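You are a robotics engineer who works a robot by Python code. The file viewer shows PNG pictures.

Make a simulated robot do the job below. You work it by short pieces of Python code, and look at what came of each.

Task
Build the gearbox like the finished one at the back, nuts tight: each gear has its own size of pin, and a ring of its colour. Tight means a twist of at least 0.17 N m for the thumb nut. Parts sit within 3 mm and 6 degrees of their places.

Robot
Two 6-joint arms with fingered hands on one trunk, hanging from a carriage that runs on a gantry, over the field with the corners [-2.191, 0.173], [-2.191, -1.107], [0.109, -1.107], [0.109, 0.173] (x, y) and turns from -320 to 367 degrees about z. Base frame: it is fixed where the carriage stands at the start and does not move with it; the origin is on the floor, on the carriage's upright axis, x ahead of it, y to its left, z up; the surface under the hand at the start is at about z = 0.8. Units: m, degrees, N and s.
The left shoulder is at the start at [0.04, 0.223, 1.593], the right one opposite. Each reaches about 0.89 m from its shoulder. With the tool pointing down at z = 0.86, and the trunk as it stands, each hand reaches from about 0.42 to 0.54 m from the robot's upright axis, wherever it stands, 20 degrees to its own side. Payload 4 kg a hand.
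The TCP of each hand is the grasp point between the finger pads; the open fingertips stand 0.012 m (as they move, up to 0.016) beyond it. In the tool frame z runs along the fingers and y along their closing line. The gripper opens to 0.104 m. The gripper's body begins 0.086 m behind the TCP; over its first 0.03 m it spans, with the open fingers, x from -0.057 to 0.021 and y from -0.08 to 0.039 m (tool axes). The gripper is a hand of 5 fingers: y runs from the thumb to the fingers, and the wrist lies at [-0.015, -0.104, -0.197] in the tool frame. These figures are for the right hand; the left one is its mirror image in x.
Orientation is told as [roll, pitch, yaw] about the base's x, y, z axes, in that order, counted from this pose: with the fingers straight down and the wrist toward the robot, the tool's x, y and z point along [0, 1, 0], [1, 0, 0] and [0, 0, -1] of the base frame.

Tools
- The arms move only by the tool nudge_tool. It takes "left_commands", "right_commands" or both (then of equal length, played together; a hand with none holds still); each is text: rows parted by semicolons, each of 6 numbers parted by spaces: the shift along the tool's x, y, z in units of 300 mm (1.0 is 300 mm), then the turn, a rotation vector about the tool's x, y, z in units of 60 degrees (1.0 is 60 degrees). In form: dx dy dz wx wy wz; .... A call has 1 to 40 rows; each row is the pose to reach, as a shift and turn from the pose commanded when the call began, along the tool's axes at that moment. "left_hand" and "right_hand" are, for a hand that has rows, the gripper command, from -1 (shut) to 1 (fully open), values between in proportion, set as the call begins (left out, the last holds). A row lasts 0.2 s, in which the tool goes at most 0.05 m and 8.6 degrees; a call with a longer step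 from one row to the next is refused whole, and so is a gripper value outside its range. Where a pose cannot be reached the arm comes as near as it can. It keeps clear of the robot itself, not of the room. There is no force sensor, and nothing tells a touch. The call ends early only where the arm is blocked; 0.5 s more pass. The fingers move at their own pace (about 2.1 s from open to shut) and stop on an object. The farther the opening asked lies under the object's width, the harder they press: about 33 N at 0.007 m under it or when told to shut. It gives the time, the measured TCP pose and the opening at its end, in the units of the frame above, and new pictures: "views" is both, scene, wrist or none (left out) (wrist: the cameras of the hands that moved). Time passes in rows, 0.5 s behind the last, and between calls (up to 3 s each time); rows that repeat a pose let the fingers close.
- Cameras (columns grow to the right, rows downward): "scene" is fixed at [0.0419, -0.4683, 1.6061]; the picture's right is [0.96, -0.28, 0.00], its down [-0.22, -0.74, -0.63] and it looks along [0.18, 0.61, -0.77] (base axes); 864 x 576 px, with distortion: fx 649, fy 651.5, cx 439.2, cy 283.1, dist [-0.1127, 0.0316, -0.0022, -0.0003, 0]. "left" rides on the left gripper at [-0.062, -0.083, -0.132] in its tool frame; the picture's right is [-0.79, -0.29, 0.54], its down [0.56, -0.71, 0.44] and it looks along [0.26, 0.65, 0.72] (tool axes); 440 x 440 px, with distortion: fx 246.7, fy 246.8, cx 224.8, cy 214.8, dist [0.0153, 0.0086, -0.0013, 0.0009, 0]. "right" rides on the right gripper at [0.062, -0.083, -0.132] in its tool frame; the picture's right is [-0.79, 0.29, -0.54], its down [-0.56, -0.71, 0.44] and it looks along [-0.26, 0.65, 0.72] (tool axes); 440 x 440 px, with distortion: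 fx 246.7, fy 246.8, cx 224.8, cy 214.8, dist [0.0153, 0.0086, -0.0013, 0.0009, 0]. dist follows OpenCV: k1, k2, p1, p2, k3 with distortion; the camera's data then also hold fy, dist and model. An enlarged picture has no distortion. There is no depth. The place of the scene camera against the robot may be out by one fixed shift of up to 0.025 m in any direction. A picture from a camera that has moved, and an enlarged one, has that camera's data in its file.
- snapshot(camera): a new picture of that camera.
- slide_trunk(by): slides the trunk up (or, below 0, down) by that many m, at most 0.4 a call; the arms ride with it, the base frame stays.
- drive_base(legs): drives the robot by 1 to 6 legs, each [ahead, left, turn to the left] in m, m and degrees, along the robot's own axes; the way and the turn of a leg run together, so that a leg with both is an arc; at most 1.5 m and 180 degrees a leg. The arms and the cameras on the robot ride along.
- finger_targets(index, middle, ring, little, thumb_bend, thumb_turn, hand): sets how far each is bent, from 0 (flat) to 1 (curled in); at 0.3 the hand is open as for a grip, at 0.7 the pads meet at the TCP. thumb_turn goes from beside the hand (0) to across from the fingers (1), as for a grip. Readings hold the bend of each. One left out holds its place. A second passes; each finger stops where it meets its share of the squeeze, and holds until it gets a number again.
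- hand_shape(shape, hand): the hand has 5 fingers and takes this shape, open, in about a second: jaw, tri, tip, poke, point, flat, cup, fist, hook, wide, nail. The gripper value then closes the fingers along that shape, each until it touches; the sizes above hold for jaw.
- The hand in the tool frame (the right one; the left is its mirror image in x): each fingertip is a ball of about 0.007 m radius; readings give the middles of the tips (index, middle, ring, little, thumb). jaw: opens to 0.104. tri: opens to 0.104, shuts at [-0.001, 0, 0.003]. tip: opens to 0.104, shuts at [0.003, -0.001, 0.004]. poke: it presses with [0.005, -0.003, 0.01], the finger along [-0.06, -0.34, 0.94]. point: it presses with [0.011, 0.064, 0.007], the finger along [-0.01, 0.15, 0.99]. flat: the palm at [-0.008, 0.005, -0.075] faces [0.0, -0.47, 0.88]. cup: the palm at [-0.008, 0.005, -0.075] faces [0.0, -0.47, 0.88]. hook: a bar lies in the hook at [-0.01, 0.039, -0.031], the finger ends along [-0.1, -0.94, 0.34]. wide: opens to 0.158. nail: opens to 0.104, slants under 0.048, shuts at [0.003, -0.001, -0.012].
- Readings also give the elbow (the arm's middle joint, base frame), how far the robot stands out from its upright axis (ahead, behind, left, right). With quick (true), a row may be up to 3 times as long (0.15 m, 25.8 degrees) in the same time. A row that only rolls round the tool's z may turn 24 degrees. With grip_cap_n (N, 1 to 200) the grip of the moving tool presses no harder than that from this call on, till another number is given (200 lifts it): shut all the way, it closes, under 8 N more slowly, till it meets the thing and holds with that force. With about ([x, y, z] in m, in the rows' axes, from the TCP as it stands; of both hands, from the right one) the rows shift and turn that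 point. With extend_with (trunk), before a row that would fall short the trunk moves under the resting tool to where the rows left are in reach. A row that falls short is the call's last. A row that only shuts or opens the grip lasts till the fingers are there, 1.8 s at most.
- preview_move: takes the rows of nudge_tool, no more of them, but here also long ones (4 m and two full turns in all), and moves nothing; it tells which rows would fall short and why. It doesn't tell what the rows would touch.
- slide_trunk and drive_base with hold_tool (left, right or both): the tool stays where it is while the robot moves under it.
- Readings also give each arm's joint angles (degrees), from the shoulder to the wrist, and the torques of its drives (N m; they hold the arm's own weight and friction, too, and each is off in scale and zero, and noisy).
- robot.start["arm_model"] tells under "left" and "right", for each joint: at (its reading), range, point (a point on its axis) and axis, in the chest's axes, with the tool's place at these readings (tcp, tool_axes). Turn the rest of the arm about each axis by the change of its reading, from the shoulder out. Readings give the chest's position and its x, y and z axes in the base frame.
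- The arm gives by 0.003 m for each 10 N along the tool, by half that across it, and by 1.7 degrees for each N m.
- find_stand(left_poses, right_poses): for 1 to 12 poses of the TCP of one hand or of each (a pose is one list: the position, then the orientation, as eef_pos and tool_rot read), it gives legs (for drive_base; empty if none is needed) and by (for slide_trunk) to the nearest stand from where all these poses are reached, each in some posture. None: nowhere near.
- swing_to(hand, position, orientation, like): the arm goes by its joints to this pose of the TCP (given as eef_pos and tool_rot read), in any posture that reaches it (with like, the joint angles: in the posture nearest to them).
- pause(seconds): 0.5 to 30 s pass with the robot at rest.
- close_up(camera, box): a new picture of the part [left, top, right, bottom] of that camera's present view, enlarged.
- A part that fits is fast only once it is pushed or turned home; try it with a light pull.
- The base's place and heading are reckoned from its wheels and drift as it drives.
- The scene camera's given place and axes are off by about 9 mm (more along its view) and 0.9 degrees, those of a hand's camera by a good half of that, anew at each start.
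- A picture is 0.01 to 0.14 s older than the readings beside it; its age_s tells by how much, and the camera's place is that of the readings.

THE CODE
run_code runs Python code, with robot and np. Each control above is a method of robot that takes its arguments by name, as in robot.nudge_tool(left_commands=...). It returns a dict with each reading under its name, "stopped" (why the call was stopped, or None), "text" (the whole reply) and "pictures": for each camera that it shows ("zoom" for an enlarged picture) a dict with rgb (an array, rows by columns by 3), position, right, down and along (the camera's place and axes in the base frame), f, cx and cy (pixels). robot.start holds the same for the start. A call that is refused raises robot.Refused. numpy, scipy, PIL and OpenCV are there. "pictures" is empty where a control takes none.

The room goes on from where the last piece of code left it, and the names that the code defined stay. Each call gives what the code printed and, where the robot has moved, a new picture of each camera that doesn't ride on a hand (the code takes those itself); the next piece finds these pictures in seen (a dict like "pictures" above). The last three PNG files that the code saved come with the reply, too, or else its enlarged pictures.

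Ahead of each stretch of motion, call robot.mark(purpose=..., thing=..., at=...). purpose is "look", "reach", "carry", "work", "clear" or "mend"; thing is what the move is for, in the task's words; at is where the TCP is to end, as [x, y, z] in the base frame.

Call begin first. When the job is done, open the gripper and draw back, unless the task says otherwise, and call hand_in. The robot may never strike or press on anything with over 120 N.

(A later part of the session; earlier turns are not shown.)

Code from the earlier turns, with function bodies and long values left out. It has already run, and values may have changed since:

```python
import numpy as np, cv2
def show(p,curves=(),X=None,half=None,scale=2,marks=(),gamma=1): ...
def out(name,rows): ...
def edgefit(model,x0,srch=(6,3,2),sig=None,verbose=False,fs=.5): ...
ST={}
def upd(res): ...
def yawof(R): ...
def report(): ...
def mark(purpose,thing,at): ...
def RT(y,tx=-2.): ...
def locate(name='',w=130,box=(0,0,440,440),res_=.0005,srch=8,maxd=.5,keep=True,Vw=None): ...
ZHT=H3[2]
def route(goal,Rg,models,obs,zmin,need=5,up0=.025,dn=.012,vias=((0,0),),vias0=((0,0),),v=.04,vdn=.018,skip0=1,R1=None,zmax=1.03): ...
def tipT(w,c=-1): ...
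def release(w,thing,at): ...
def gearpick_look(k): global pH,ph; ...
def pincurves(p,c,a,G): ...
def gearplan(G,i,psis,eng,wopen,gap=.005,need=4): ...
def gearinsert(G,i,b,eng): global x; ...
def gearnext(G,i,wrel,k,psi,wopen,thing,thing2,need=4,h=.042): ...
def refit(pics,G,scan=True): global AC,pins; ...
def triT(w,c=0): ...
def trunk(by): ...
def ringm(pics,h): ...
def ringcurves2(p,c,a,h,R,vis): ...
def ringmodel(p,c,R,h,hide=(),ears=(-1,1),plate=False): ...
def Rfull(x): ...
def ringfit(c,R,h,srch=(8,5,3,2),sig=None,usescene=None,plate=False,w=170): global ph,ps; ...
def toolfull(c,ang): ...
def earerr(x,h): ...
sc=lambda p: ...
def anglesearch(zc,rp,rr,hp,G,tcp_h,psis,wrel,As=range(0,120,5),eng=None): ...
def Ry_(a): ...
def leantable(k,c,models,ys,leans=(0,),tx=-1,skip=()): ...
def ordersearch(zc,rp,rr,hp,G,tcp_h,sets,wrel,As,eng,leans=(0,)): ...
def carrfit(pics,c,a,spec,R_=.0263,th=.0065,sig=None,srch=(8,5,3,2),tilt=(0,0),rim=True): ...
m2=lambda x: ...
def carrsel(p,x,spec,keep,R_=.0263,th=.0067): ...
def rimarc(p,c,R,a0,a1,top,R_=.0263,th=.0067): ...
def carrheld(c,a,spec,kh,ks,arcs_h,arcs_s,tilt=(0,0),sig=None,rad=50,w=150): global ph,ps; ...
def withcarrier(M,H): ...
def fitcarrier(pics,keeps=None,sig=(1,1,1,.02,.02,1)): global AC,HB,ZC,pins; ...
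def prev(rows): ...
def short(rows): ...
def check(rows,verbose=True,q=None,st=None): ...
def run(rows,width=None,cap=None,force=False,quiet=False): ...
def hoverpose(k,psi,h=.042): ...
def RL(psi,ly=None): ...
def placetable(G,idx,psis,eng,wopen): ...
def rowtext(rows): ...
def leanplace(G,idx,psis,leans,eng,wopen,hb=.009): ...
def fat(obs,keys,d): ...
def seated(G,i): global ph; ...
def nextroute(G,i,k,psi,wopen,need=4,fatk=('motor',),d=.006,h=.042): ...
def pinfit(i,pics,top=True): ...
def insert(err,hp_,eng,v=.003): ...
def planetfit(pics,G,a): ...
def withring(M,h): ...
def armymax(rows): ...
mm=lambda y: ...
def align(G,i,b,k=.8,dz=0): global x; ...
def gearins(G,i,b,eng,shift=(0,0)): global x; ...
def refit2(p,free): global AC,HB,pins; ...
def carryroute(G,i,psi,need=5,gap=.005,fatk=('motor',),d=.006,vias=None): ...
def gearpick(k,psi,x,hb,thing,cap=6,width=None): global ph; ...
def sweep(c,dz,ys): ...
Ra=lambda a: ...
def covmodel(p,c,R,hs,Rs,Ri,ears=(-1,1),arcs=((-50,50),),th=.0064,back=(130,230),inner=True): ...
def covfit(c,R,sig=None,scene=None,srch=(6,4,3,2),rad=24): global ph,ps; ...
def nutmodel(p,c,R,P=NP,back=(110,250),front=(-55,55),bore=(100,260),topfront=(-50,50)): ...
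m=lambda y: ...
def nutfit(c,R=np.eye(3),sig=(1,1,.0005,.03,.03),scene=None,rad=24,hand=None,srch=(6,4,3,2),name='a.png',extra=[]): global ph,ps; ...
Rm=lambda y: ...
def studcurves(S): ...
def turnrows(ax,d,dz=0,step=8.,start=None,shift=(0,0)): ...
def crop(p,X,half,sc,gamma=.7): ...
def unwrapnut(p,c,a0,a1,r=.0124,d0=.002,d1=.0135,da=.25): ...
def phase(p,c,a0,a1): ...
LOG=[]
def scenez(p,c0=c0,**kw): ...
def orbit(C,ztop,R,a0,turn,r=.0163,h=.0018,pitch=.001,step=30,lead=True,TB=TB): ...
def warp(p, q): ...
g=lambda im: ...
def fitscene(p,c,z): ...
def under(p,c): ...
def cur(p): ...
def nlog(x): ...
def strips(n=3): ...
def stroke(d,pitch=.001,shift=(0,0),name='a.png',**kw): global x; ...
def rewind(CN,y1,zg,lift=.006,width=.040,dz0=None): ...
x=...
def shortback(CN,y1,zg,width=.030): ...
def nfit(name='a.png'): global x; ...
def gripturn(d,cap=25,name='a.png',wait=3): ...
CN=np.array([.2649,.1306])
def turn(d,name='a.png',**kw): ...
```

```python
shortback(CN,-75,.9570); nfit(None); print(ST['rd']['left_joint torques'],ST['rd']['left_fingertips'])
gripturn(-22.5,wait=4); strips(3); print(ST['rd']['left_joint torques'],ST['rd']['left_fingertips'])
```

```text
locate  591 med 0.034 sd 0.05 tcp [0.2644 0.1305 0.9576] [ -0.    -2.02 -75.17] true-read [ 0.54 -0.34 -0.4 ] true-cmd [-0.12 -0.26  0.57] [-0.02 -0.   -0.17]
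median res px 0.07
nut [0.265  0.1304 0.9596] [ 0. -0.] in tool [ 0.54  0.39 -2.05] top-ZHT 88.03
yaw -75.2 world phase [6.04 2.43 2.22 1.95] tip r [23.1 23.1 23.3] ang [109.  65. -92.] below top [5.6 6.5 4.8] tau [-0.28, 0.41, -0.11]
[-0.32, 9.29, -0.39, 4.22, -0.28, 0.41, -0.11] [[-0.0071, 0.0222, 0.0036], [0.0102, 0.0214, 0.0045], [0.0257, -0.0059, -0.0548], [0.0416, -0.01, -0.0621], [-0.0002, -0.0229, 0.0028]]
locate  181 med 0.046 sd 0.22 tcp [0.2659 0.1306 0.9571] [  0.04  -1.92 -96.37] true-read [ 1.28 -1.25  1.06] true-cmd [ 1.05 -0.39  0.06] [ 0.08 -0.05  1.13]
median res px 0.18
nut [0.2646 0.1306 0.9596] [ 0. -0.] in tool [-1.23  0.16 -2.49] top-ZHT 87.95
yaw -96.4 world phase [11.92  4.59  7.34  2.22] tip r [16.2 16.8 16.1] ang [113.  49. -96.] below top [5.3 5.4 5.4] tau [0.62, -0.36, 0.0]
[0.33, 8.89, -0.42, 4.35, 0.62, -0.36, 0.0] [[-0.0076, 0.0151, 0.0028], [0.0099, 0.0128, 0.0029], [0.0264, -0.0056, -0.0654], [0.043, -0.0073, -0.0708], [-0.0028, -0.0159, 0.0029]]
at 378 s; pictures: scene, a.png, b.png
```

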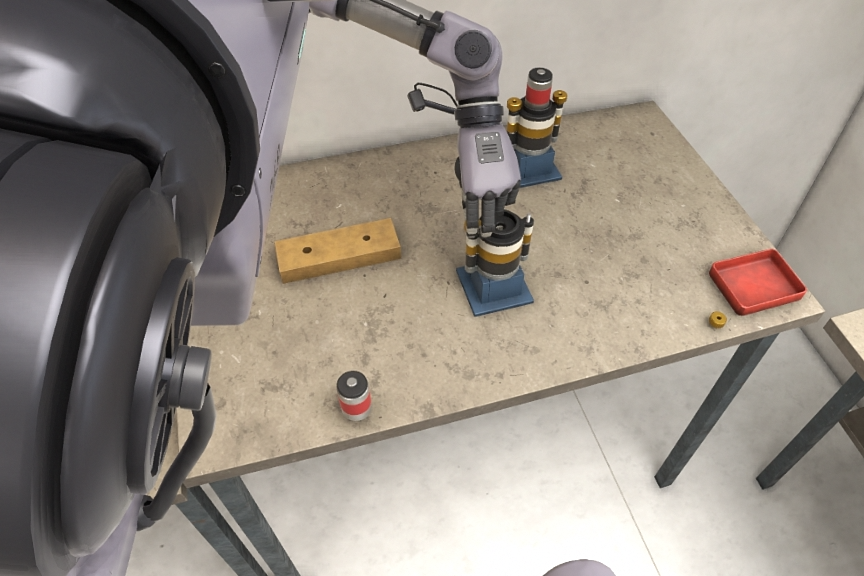

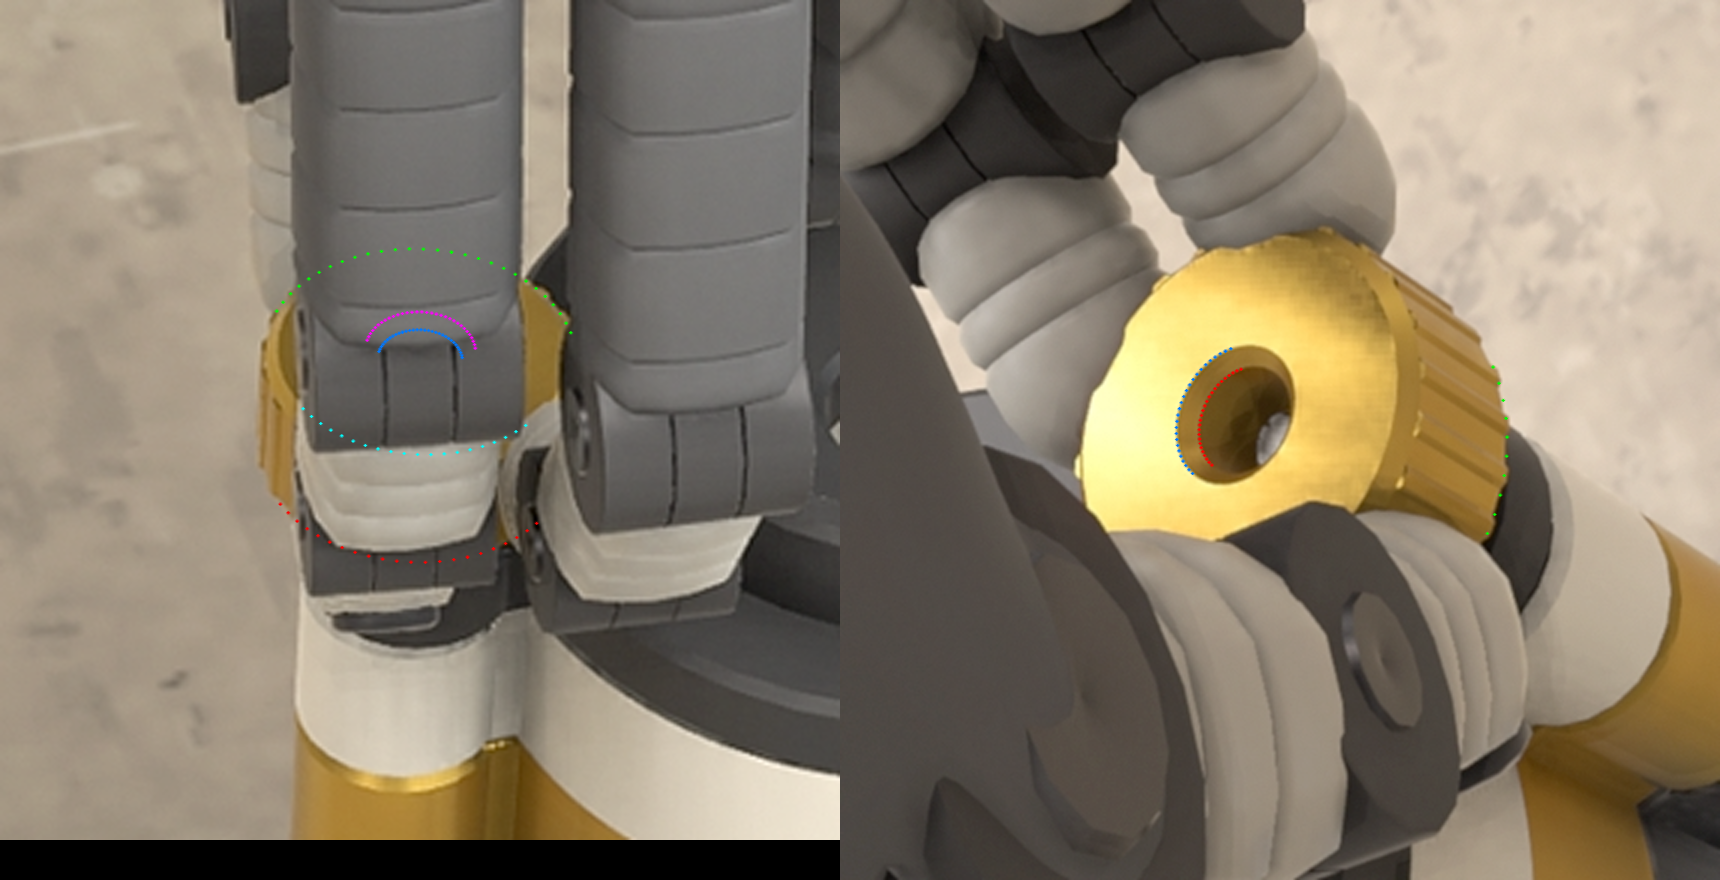

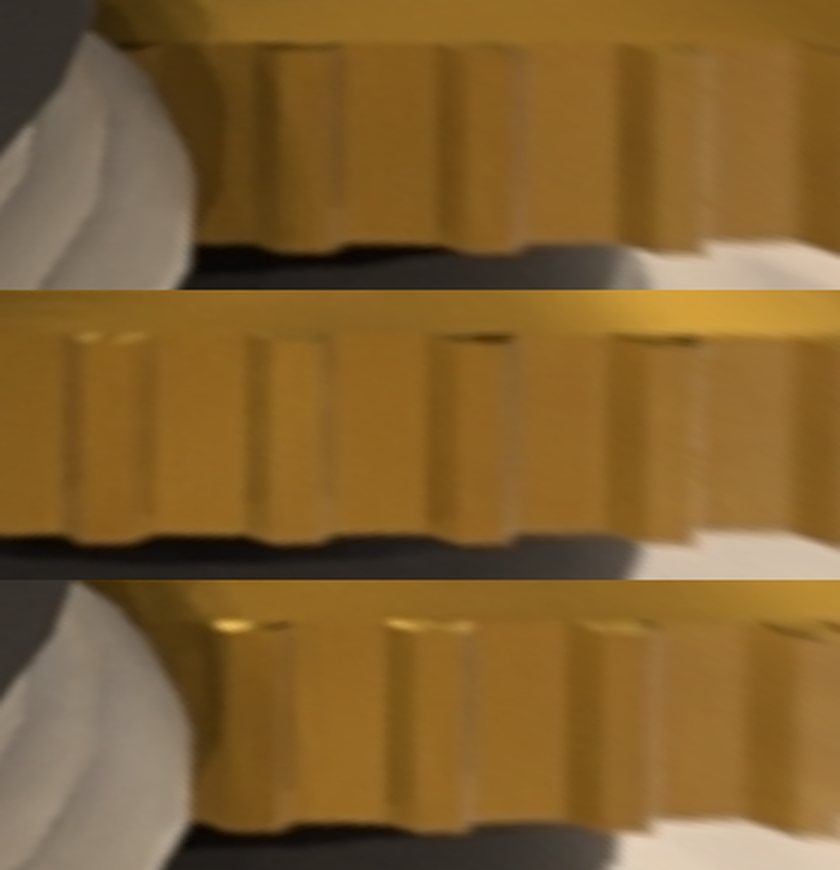

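```python
turn(-22.5); strips(3)
```

```text
locate  693 med 0.035 sd 0.04 tcp [0.2649 0.1309 0.957 ] [   0.02   -1.87 -119.89] true-read [ 0.12 -0.1   1.17] true-cmd [-0.03 -0.18 -0.03] [ 0.1  -0.09  0.11]
median res px 0.14
nut [0.2643 0.1308 0.9595] [-0. -0.] in tool [-0.47  0.4  -2.51] top-ZHT 87.90
yaw -119.9 world phase [0.81 3.91 4.57 1.73] tip r [16.3 16.2 16.2] ang [116.  50. -93.] below top [5.3 5.4 4.2] tau [0.16, -0.21, -0.17]
[1.13, 9.63, -0.44, 3.85, 0.16, -0.21, -0.17] [[-0.0076, 0.0151, 0.0028], [0.0099, 0.0128, 0.0029], [0.0276, -0.0041, -0.0648], [0.043, -0.0073, -0.0708], [-0.0013, -0.0158, 0.0017]]
at 380 s; pictures: scene, a.png, b.png
```

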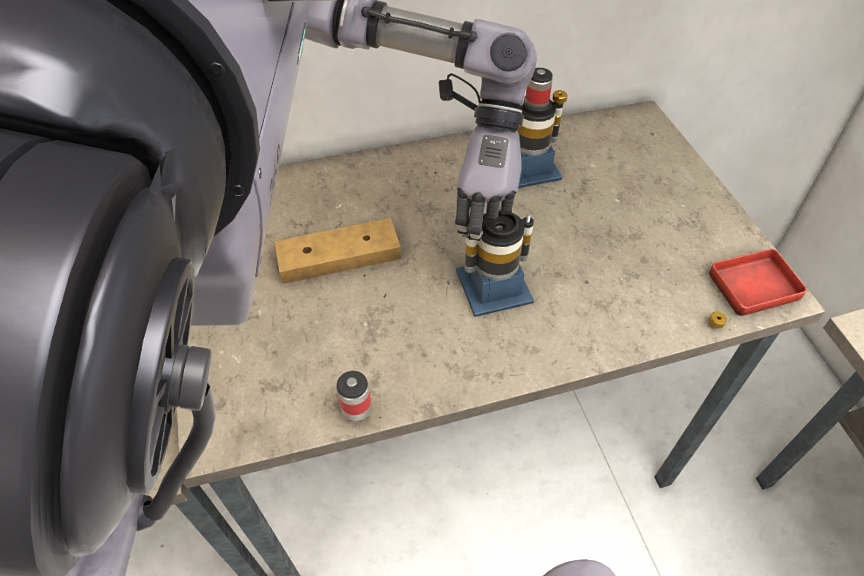

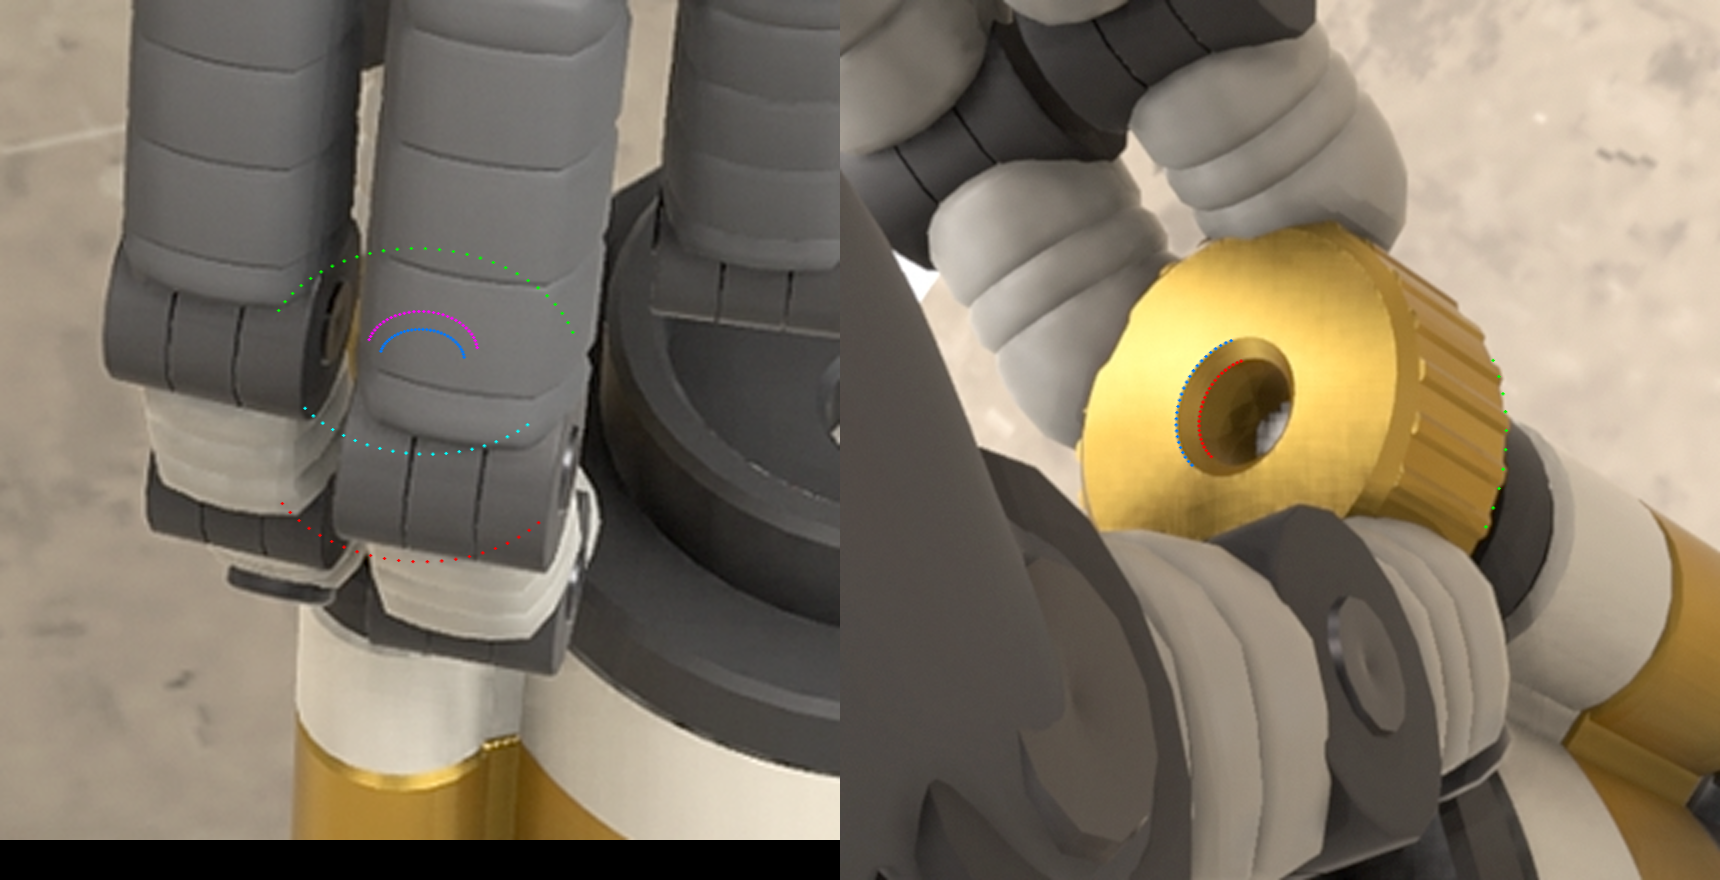

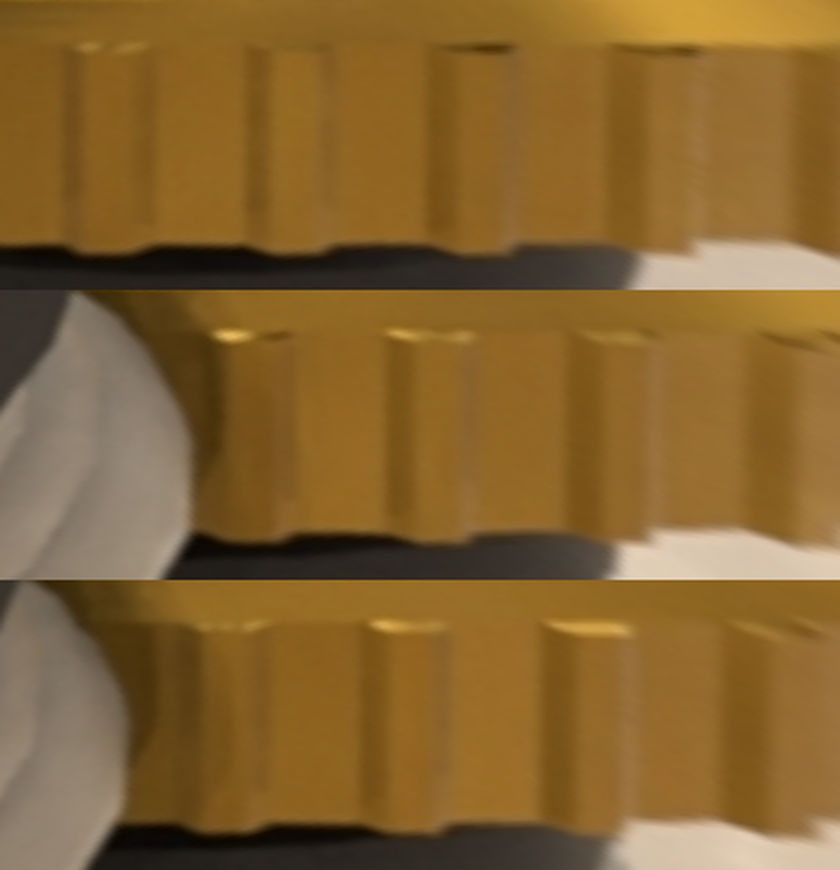

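```python
turn(-19,name=None); strips(3)
CN=np.array([.2647,.1306]); shortback(CN,-75,.9566); nfit('a.png'); print(ST['rd']['left_joint torques'],ST['rd']['left_fingertips'])
```

```text
locate  758 med 0.031 sd 0.04 tcp [0.2648 0.1314 0.957 ] [   0.01   -2.05 -138.61] true-read [ 0.98 -1.65  0.42] true-cmd [-0.3   0.3  -0.04] [-0.04  0.03  0.39]
median res px 0.11
nut [0.2644 0.1313 0.9595] [0. 0.] in tool [-0.23  0.42 -2.54] top-ZHT 87.91
yaw -138.6 world phase [12.27  3.57  1.3   2.13] tip r [16.4 17.1 16.3] ang [117.  53. -94.] below top [5.3 5.8 4.2] tau [0.19, -0.95, -0.15]
[2.46, 9.0, -0.43, 4.18, 0.19, -0.95, -0.15] [[-0.0076, 0.0151, 0.0028], [0.0101, 0.0141, 0.0033], [0.0276, -0.0041, -0.0648], [0.043, -0.0073, -0.0708], [-0.0013, -0.0158, 0.0017]]
locate  614 med 0.033 sd 0.05 tcp [0.264  0.1314 0.9564] [  0.14  -1.92 -75.27] true-read [ 0.28 -1.61  0.35] true-cmd [-0.31  0.57 -0.18] [ 0.12 -0.12 -0.26]
median res px 0.09
nut [0.2651 0.1308 0.9595] [ 0. -0.] in tool [ 0.89  0.89 -3.09] top-ZHT 87.94
yaw -75.3 world phase [14.44  3.39  2.14  1.86] tip r [22.6 23.2 24.1] ang [109.  66. -94.] below top [6.7 7.2 5.8] tau [-0.43, 0.43, -0.05]
[-0.46, 9.32, -0.39, 4.13, -0.43, 0.43, -0.05] [[-0.0065, 0.0222, 0.0036], [0.0103, 0.0221, 0.0041], [0.0263, -0.0073, -0.0555], [0.0429, -0.0095, -0.0614], [-0.0007, -0.0232, 0.0027]]
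at 385 s; pictures: scene, b.png, a.png
```

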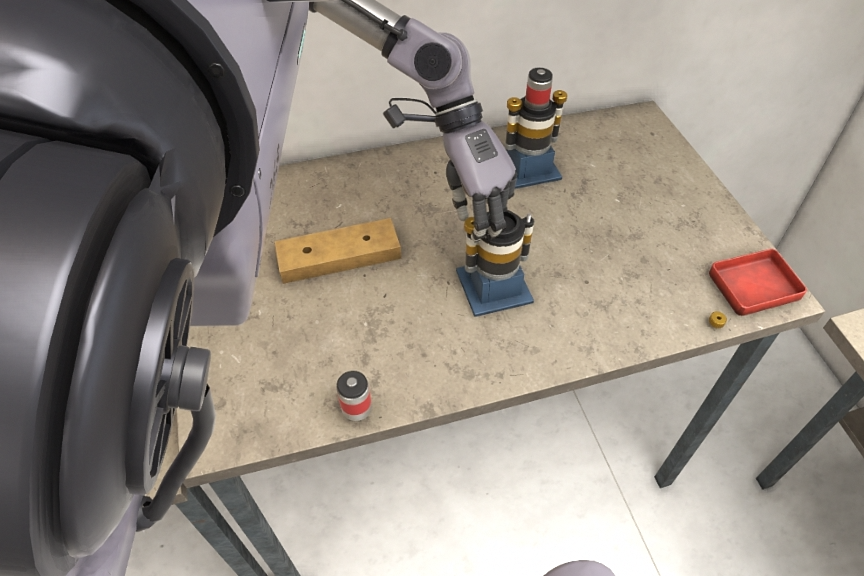

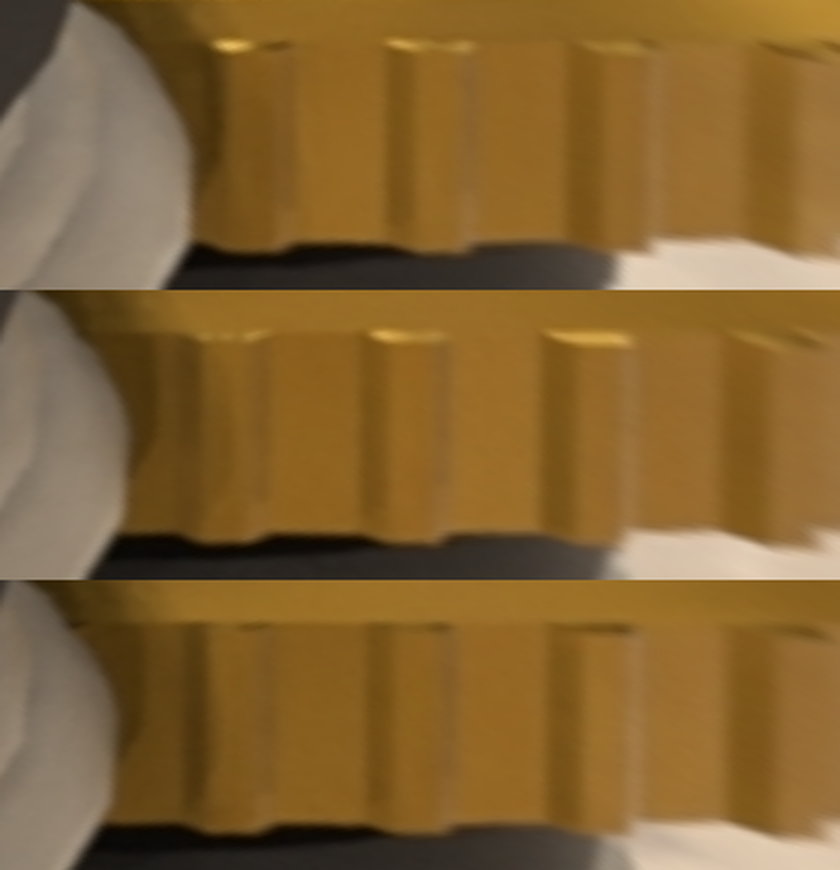

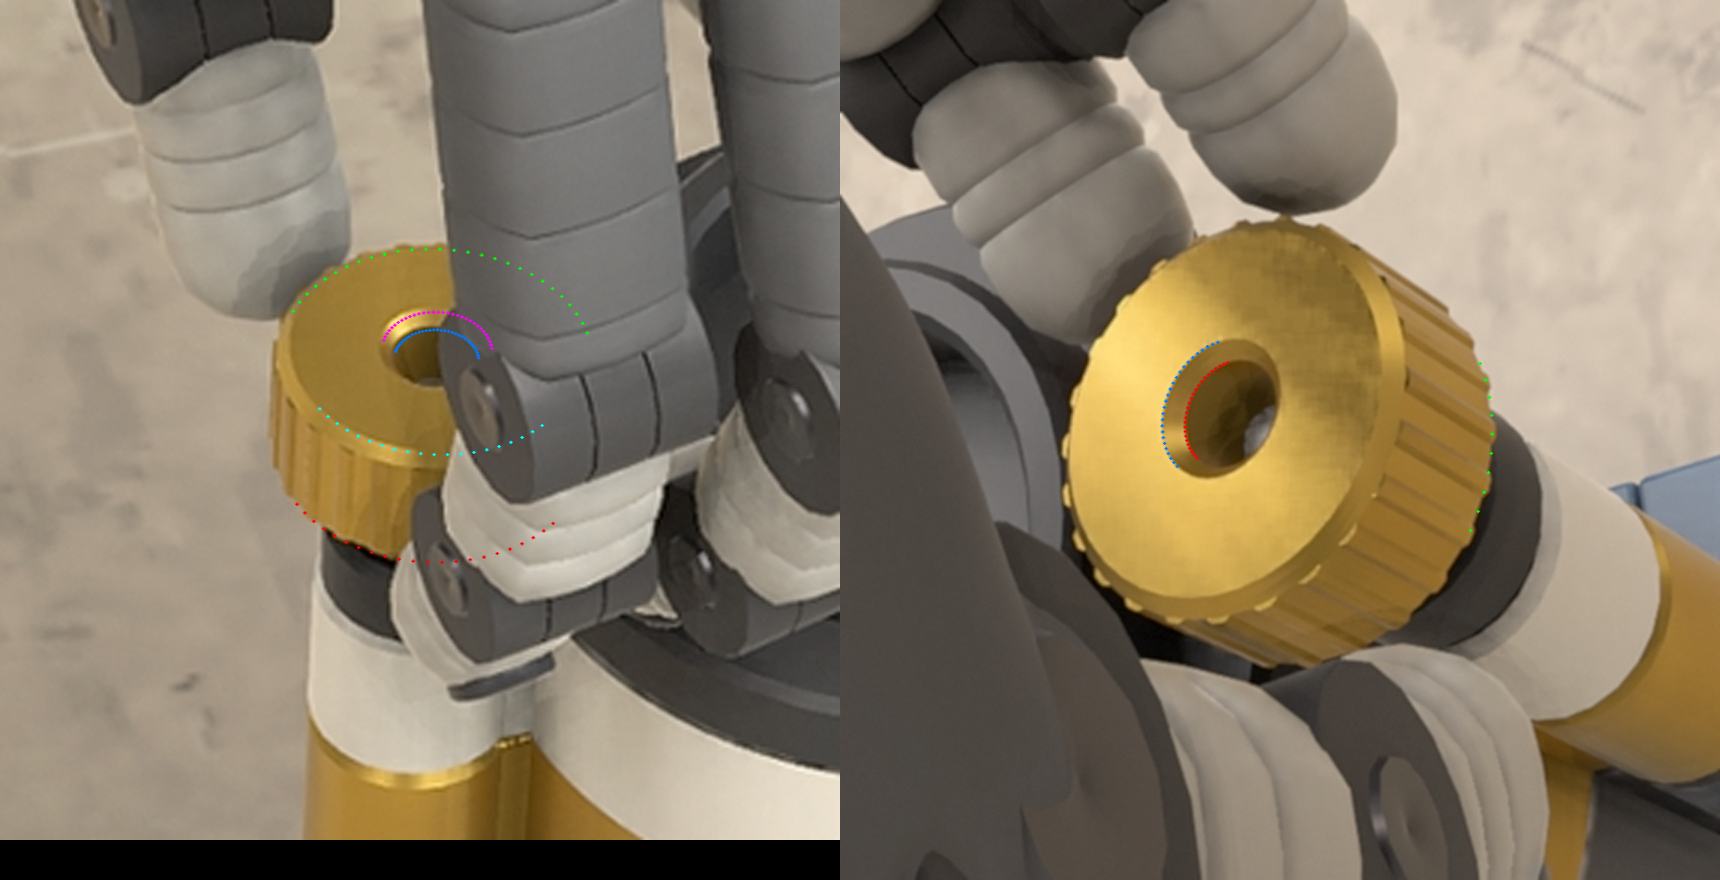

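```python
for i,L in enumerate(LOG):
    if abs(L['yaw']+75.5)<1.5:
        p,q=L['ph'],L['ps']
        def m(x): return [(p,c) for c in nutmodel(p,x[:3],np.eye(3),back=(190,260),front=(-10,55),topfront=(-30,60),bore=(100,260))]+[(q,c) for c in nutmodel(q,x[:3],np.eye(3),back=(185,235),front=(-70,-25),topfront=(-80,-20),bore=(185,260))]
        xx=edgefit(m,L['x'][:3],srch=(4,3,2),sig=[1,1,1],verbose=False)
        xh=edgefit(lambda x:[a for a in m(x) if a[0] is p],L['x'][:3],srch=(4,3,2),sig=[1,1,1],verbose=False)
        print(i,np.round((xx-[0,0,ZHT])*1e3,2),np.round((xh-[0,0,ZHT])*1e3,2))
idx=[i for i,L in enumerate(LOG) if abs(L['yaw']+75.5)<1.5]
c1=np.array([.2649,.1306,.9596])
out('a.png',[[show(LOG[i]['ps'],nutmodel(LOG[i]['ps'],c1,np.eye(3),back=(185,235),front=(-70,-25),topfront=(-80,-20),bore=(185,260)),c1-[.004,0,.012],70,3,gamma=.7) for i in [idx[1]]+idx[-3:]]])
```

```text
13 [265.05 130.67  88.32] [265.26 130.48  87.97]
14 [265.   130.74  88.4 ] [265.07 130.68  88.27]
15 [265.04 130.57  88.38] [265.26 130.38  88.04]
18 [264.66 130.45  88.28] [264.67 130.44  88.26]
21 [264.87 130.5   88.25] [264.86 130.51  88.27]
25 [264.87 131.02  88.24] [264.79 131.09  88.35]
at 385 s; pictures: a.png
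```

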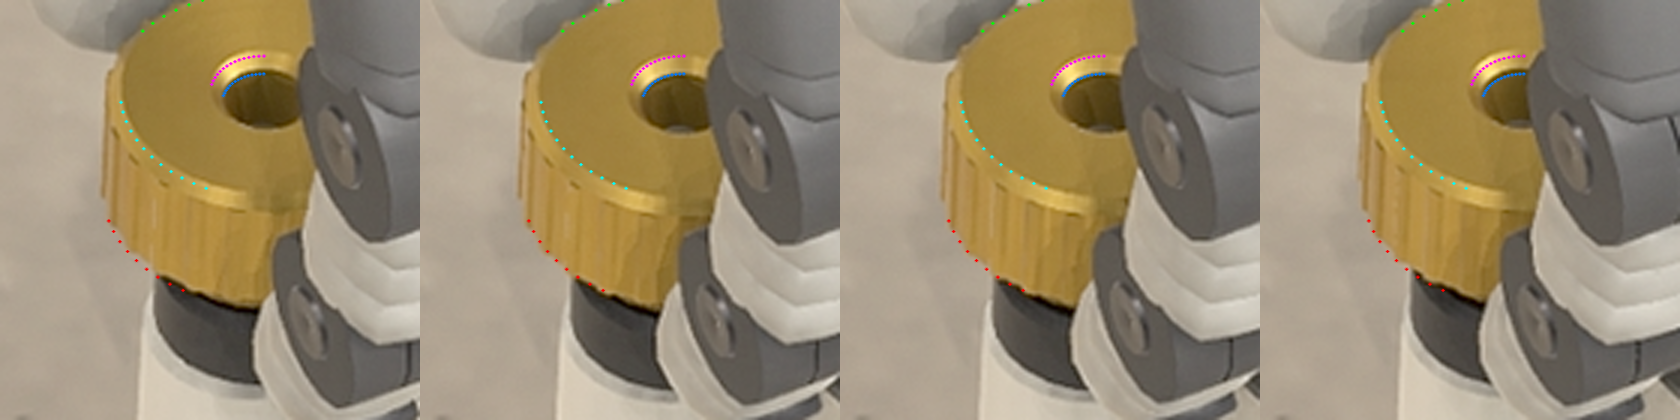

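```python
R,t=ST['cmd']; x[:3]=[.26487,.13102,ZHT+.08824]
p=t+np.r_[x[:2]-(R@np.array([.0003,.0003,0]))[:2]-ST['true'][1][:2],0]*.7
mark('reach','thumb nut',p); run([(R,p)]*5,width=0,cap=6,quiet=True); locate('',keep=False)
def nfit(name='a.png'):
    global x
    x=nutfit(np.r_[x[:2],zseat],hand=dict(back=None,front=(5,55),topfront=None,bore=(130,260)),rad=6,sig=(.001,.001,.00005,.003,.003),name=name); nlog(x)
zseat=ZHT+.0882
nfit(None); print(ST['rd']['left_joint torques'],ST['rd']['left_fingertips'])
turn(-22.5); strips(3)
```

```text
locate  586 med 0.028 sd 0.04 tcp [0.2637 0.1313 0.9563] [  0.05  -1.89 -75.2 ] true-read [-0.12 -1.52  0.41] true-cmd [-0.98  0.57 -0.3 ] [ 0.12 -0.02 -0.2 ]
median res px 0.09
nut [0.2647 0.1311 0.9598] [ 0. -0.] in tool [ 0.96  0.51 -3.48] top-ZHT 88.20
yaw -75.2 world phase [14.16  3.44  2.04  2.  ] tip r [18.8 18.3 17.4] ang [116.  62. -92.] below top [7.  6.8 5.3] tau [-0.37, 0.29, -0.13]
[0.48, 8.69, -0.4, 3.68, -0.37, 0.29, -0.13] [[-0.0073, 0.0174, 0.0035], [0.0094, 0.0167, 0.0033], [0.0273, -0.0059, -0.0645], [0.0432, -0.0088, -0.0693], [0.0002, -0.0169, 0.0018]]
locate  585 med 0.037 sd 0.04 tcp [0.2644 0.1315 0.9564] [  0.07  -1.85 -97.27] true-read [-0.06 -0.7   0.81] true-cmd [-0.41  0.64 -0.22] [ 0.14 -0.08  0.23]
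median res px 0.15
nut [0.2648 0.1313 0.9598] [ 0.   -0.01] in tool [ 0.41  0.28 -3.41] top-ZHT 88.20
yaw -97.3 world phase [13.85  2.56  1.86  2.04] tip r [18.3 18.7 17.2] ang [116.  56. -95.] below top [7.2 5.9 7.2] tau [0.2, 0.06, -0.12]
[1.3, 9.41, -0.43, 4.13, 0.2, 0.06, -0.12] [[-0.0075, 0.0168, 0.0038], [0.0109, 0.0158, 0.0025], [0.0272, -0.0051, -0.0647], [0.0431, -0.0068, -0.0703], [-0.0011, -0.0169, 0.0038]]
at 388 s; pictures: scene, a.png, b.png
```

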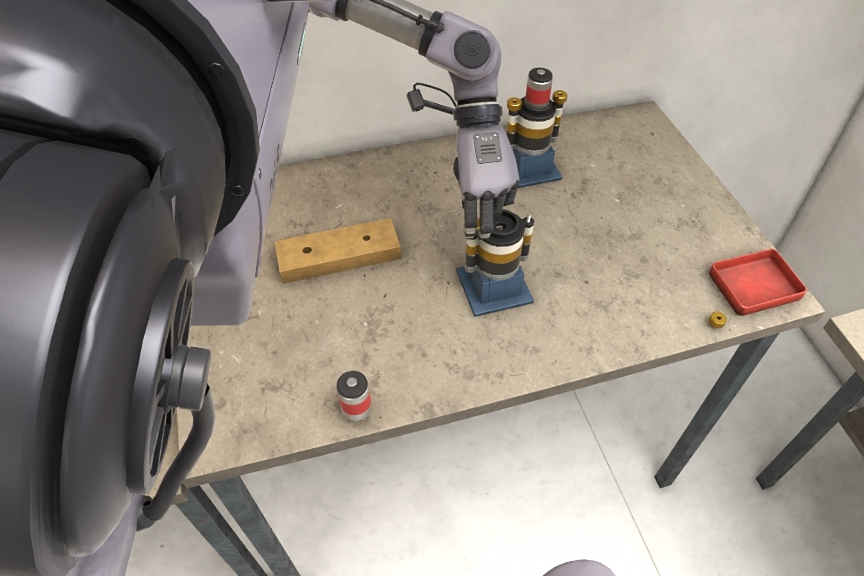

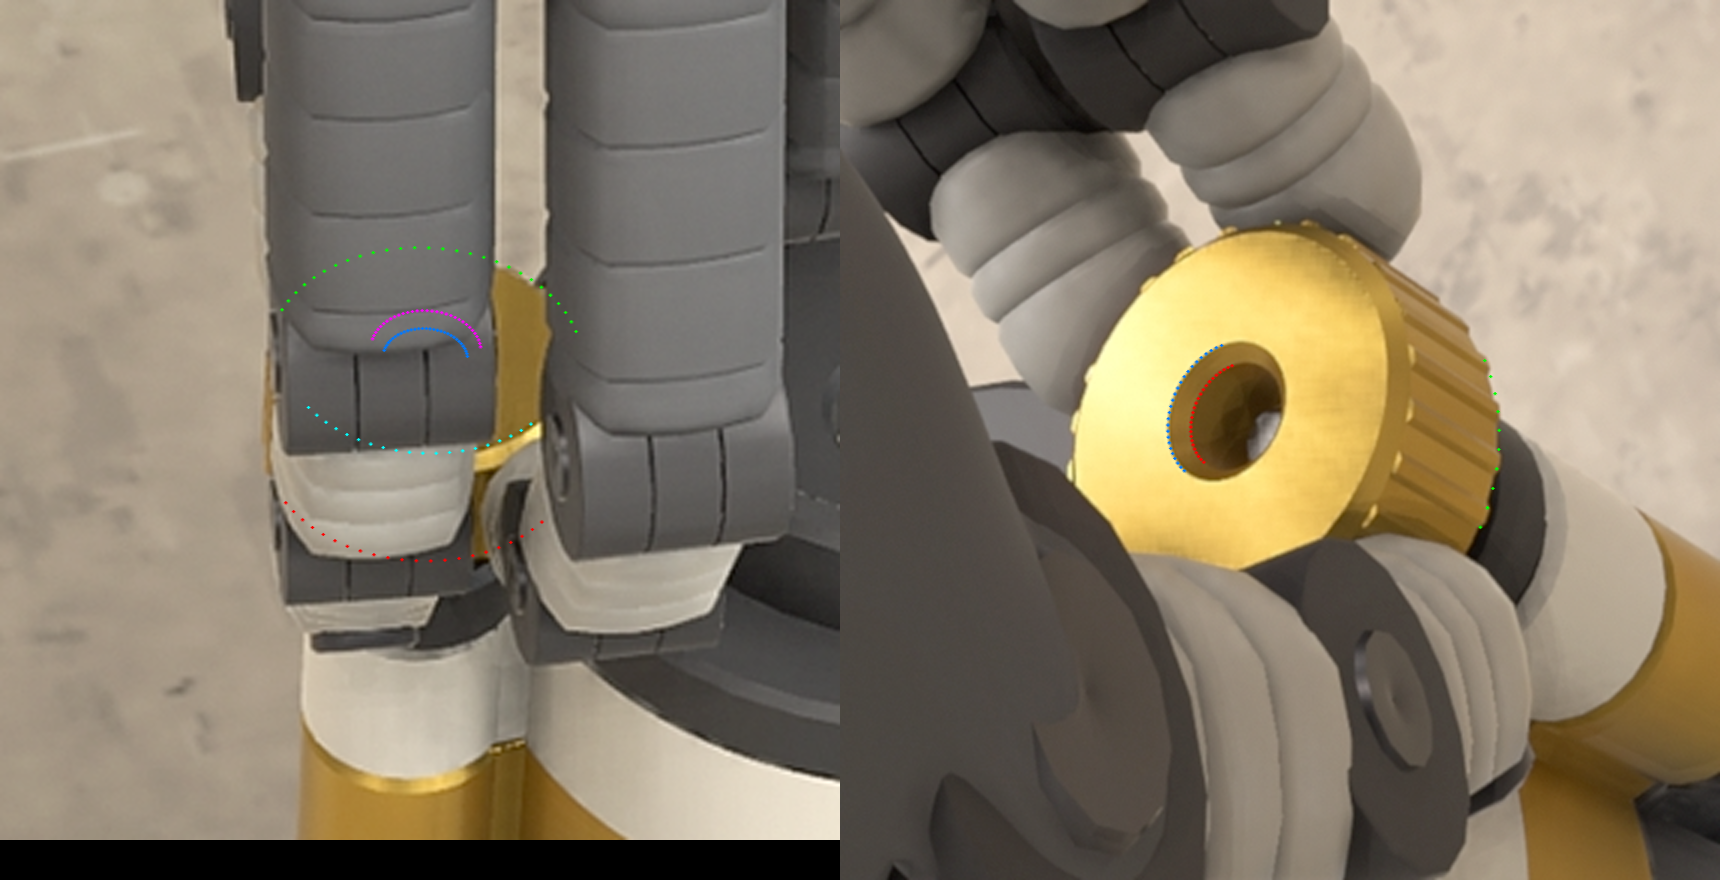

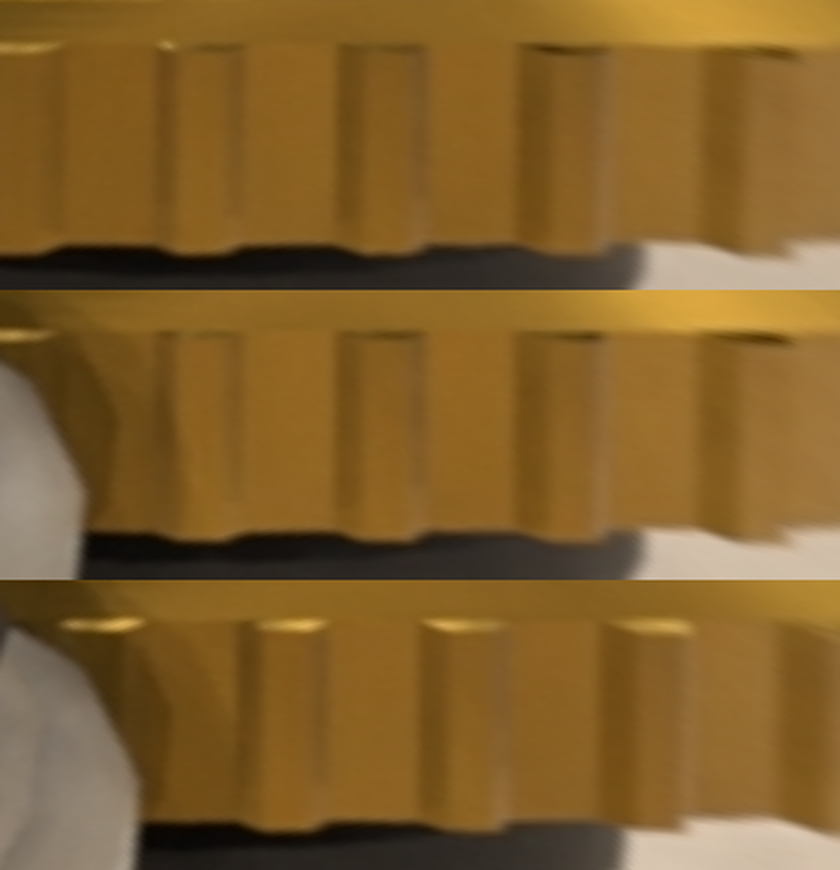

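```python
R,t=ST['cmd']; z0=ST['true'][1][2]; tq0=np.array(ST['rd']['left_joint torques'])
mark('work','thumb nut',t+[0,0,.0045])
res=robot.nudge_tool(left_commands=rowtext([(R,t+[0,0,.0015]),(R,t+[0,0,.003]),(R,t+[0,0,.0045])]),views='wrist'); upd(res); ST['cmd']=(R,t+[0,0,.0045]); report()
locate('',keep=False); nfit(); print('rose',(ST['true'][1][2]-z0)*1e3,np.array(ST['rd']['left_joint torques'])-tq0,ST['rd']['left_fingertips'])
```

```text
t=389.1 tcp [0.2641 0.1329 0.9591] rpy [ -0.2   -1.8  -97.42] meas-cmd mm [-0.7  2.1 -2. ] deg [0.22 0.17 0.07] w 0.0194
locate  553 med 0.031 sd 0.04 tcp [0.2634 0.1309 0.9587] [ -0.15  -1.81 -97.49] true-read [-0.24 -1.53 -1.07] true-cmd [-1.4   0.1  -2.41] [0.21 0.12 0.  ]
median res px 0.15
nut [0.2648 0.1311 0.9598] [-0.   -0.01] in tool [ 1.38 -0.27 -1.12] top-ZHT 88.20
yaw -97.5 world phase [14.    2.37  2.07  1.71] tip r [17.5 18.1 16.4] ang [119.  61. -96.] below top [4.6 5.3 4. ] tau [0.4, 0.11, -0.04]
rose 2.314035282580229 [ 0.59  0.47 -0.01  1.48  0.2   0.05  0.08] [[-0.007, 0.0151, 0.0035], [0.01, 0.0156, 0.0042], [0.0272, -0.0051, -0.0647], [0.0431, -0.0068, -0.0703], [-0.0004, -0.0166, 0.0029]]
at 389 s; pictures: scene, a.png
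```

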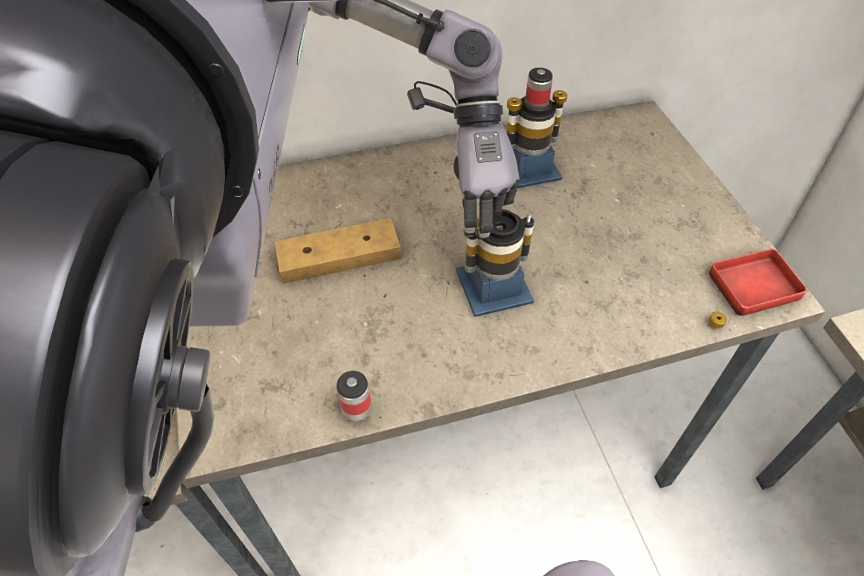

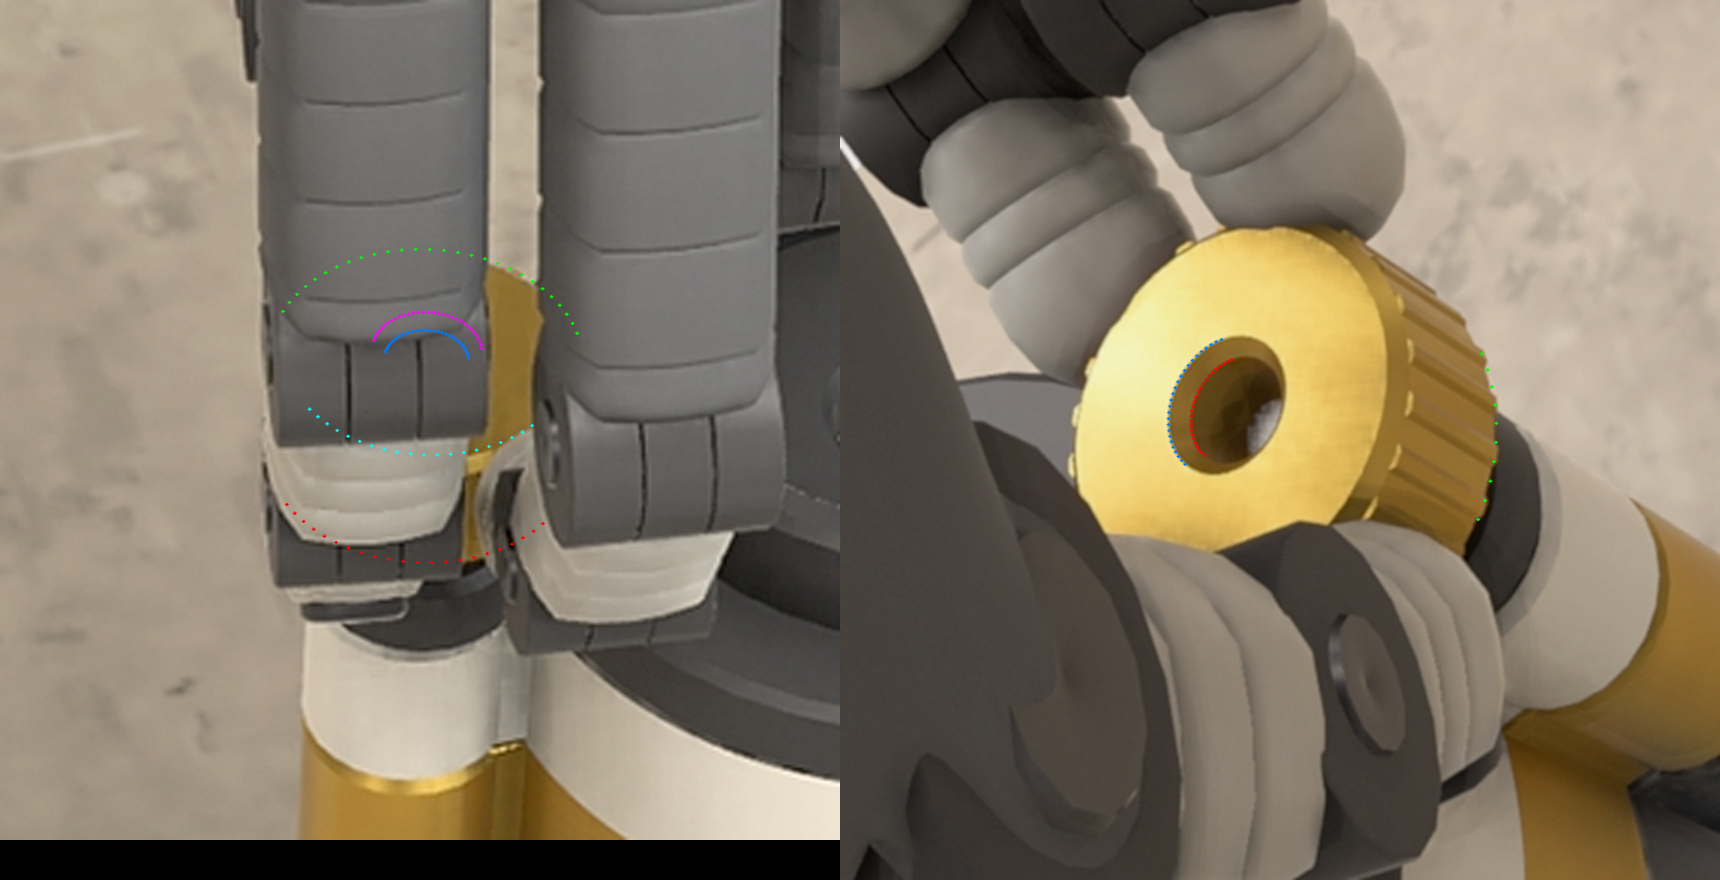

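```python
R,t=ST['cmd']; p=t+[.0006,0,-.0026]
rows=[(R,p)]*2+turnrows(p+R@np.array([.0003,.0003,0]),-12,start=(R,p))
mark('work','thumb nut',rows[-1][1]); run(rows,width=0,cap=18,quiet=True); locate('',keep=False); nfit(); strips(2); print(ST['rd']['left_joint torques'],ST['rd']['left_fingertips'])
```

```text
locate  611 med 0.039 sd 0.05 tcp [0.2647 0.1311 0.9586] [  -0.01   -1.97 -109.24] true-read [-0.12 -1.65  0.71] true-cmd [-0.72  0.27  0.06] [ 0.03 -0.    0.26]
median res px 0.17
nut [0.2648 0.1313 0.9598] [-0.   -0.01] in tool [ 0.01 -0.07 -1.24] top-ZHT 88.20
yaw -109.2 world phase [13.47  3.74  1.27  2.92] tip r [16.6 18.  15.6] ang [115.  57. -96.] below top [5.3 5.  4. ] tau [0.13, -0.14, -0.24]
[2.33, 10.41, -0.4, 4.04, 0.13, -0.14, -0.24] [[-0.0069, 0.015, 0.0041], [0.0099, 0.015, 0.0038], [0.0268, -0.0043, -0.065], [0.0431, -0.0068, -0.0703], [-0.0015, -0.0156, 0.0028]]
at 391 s; pictures: scene, a.png, b.png
```

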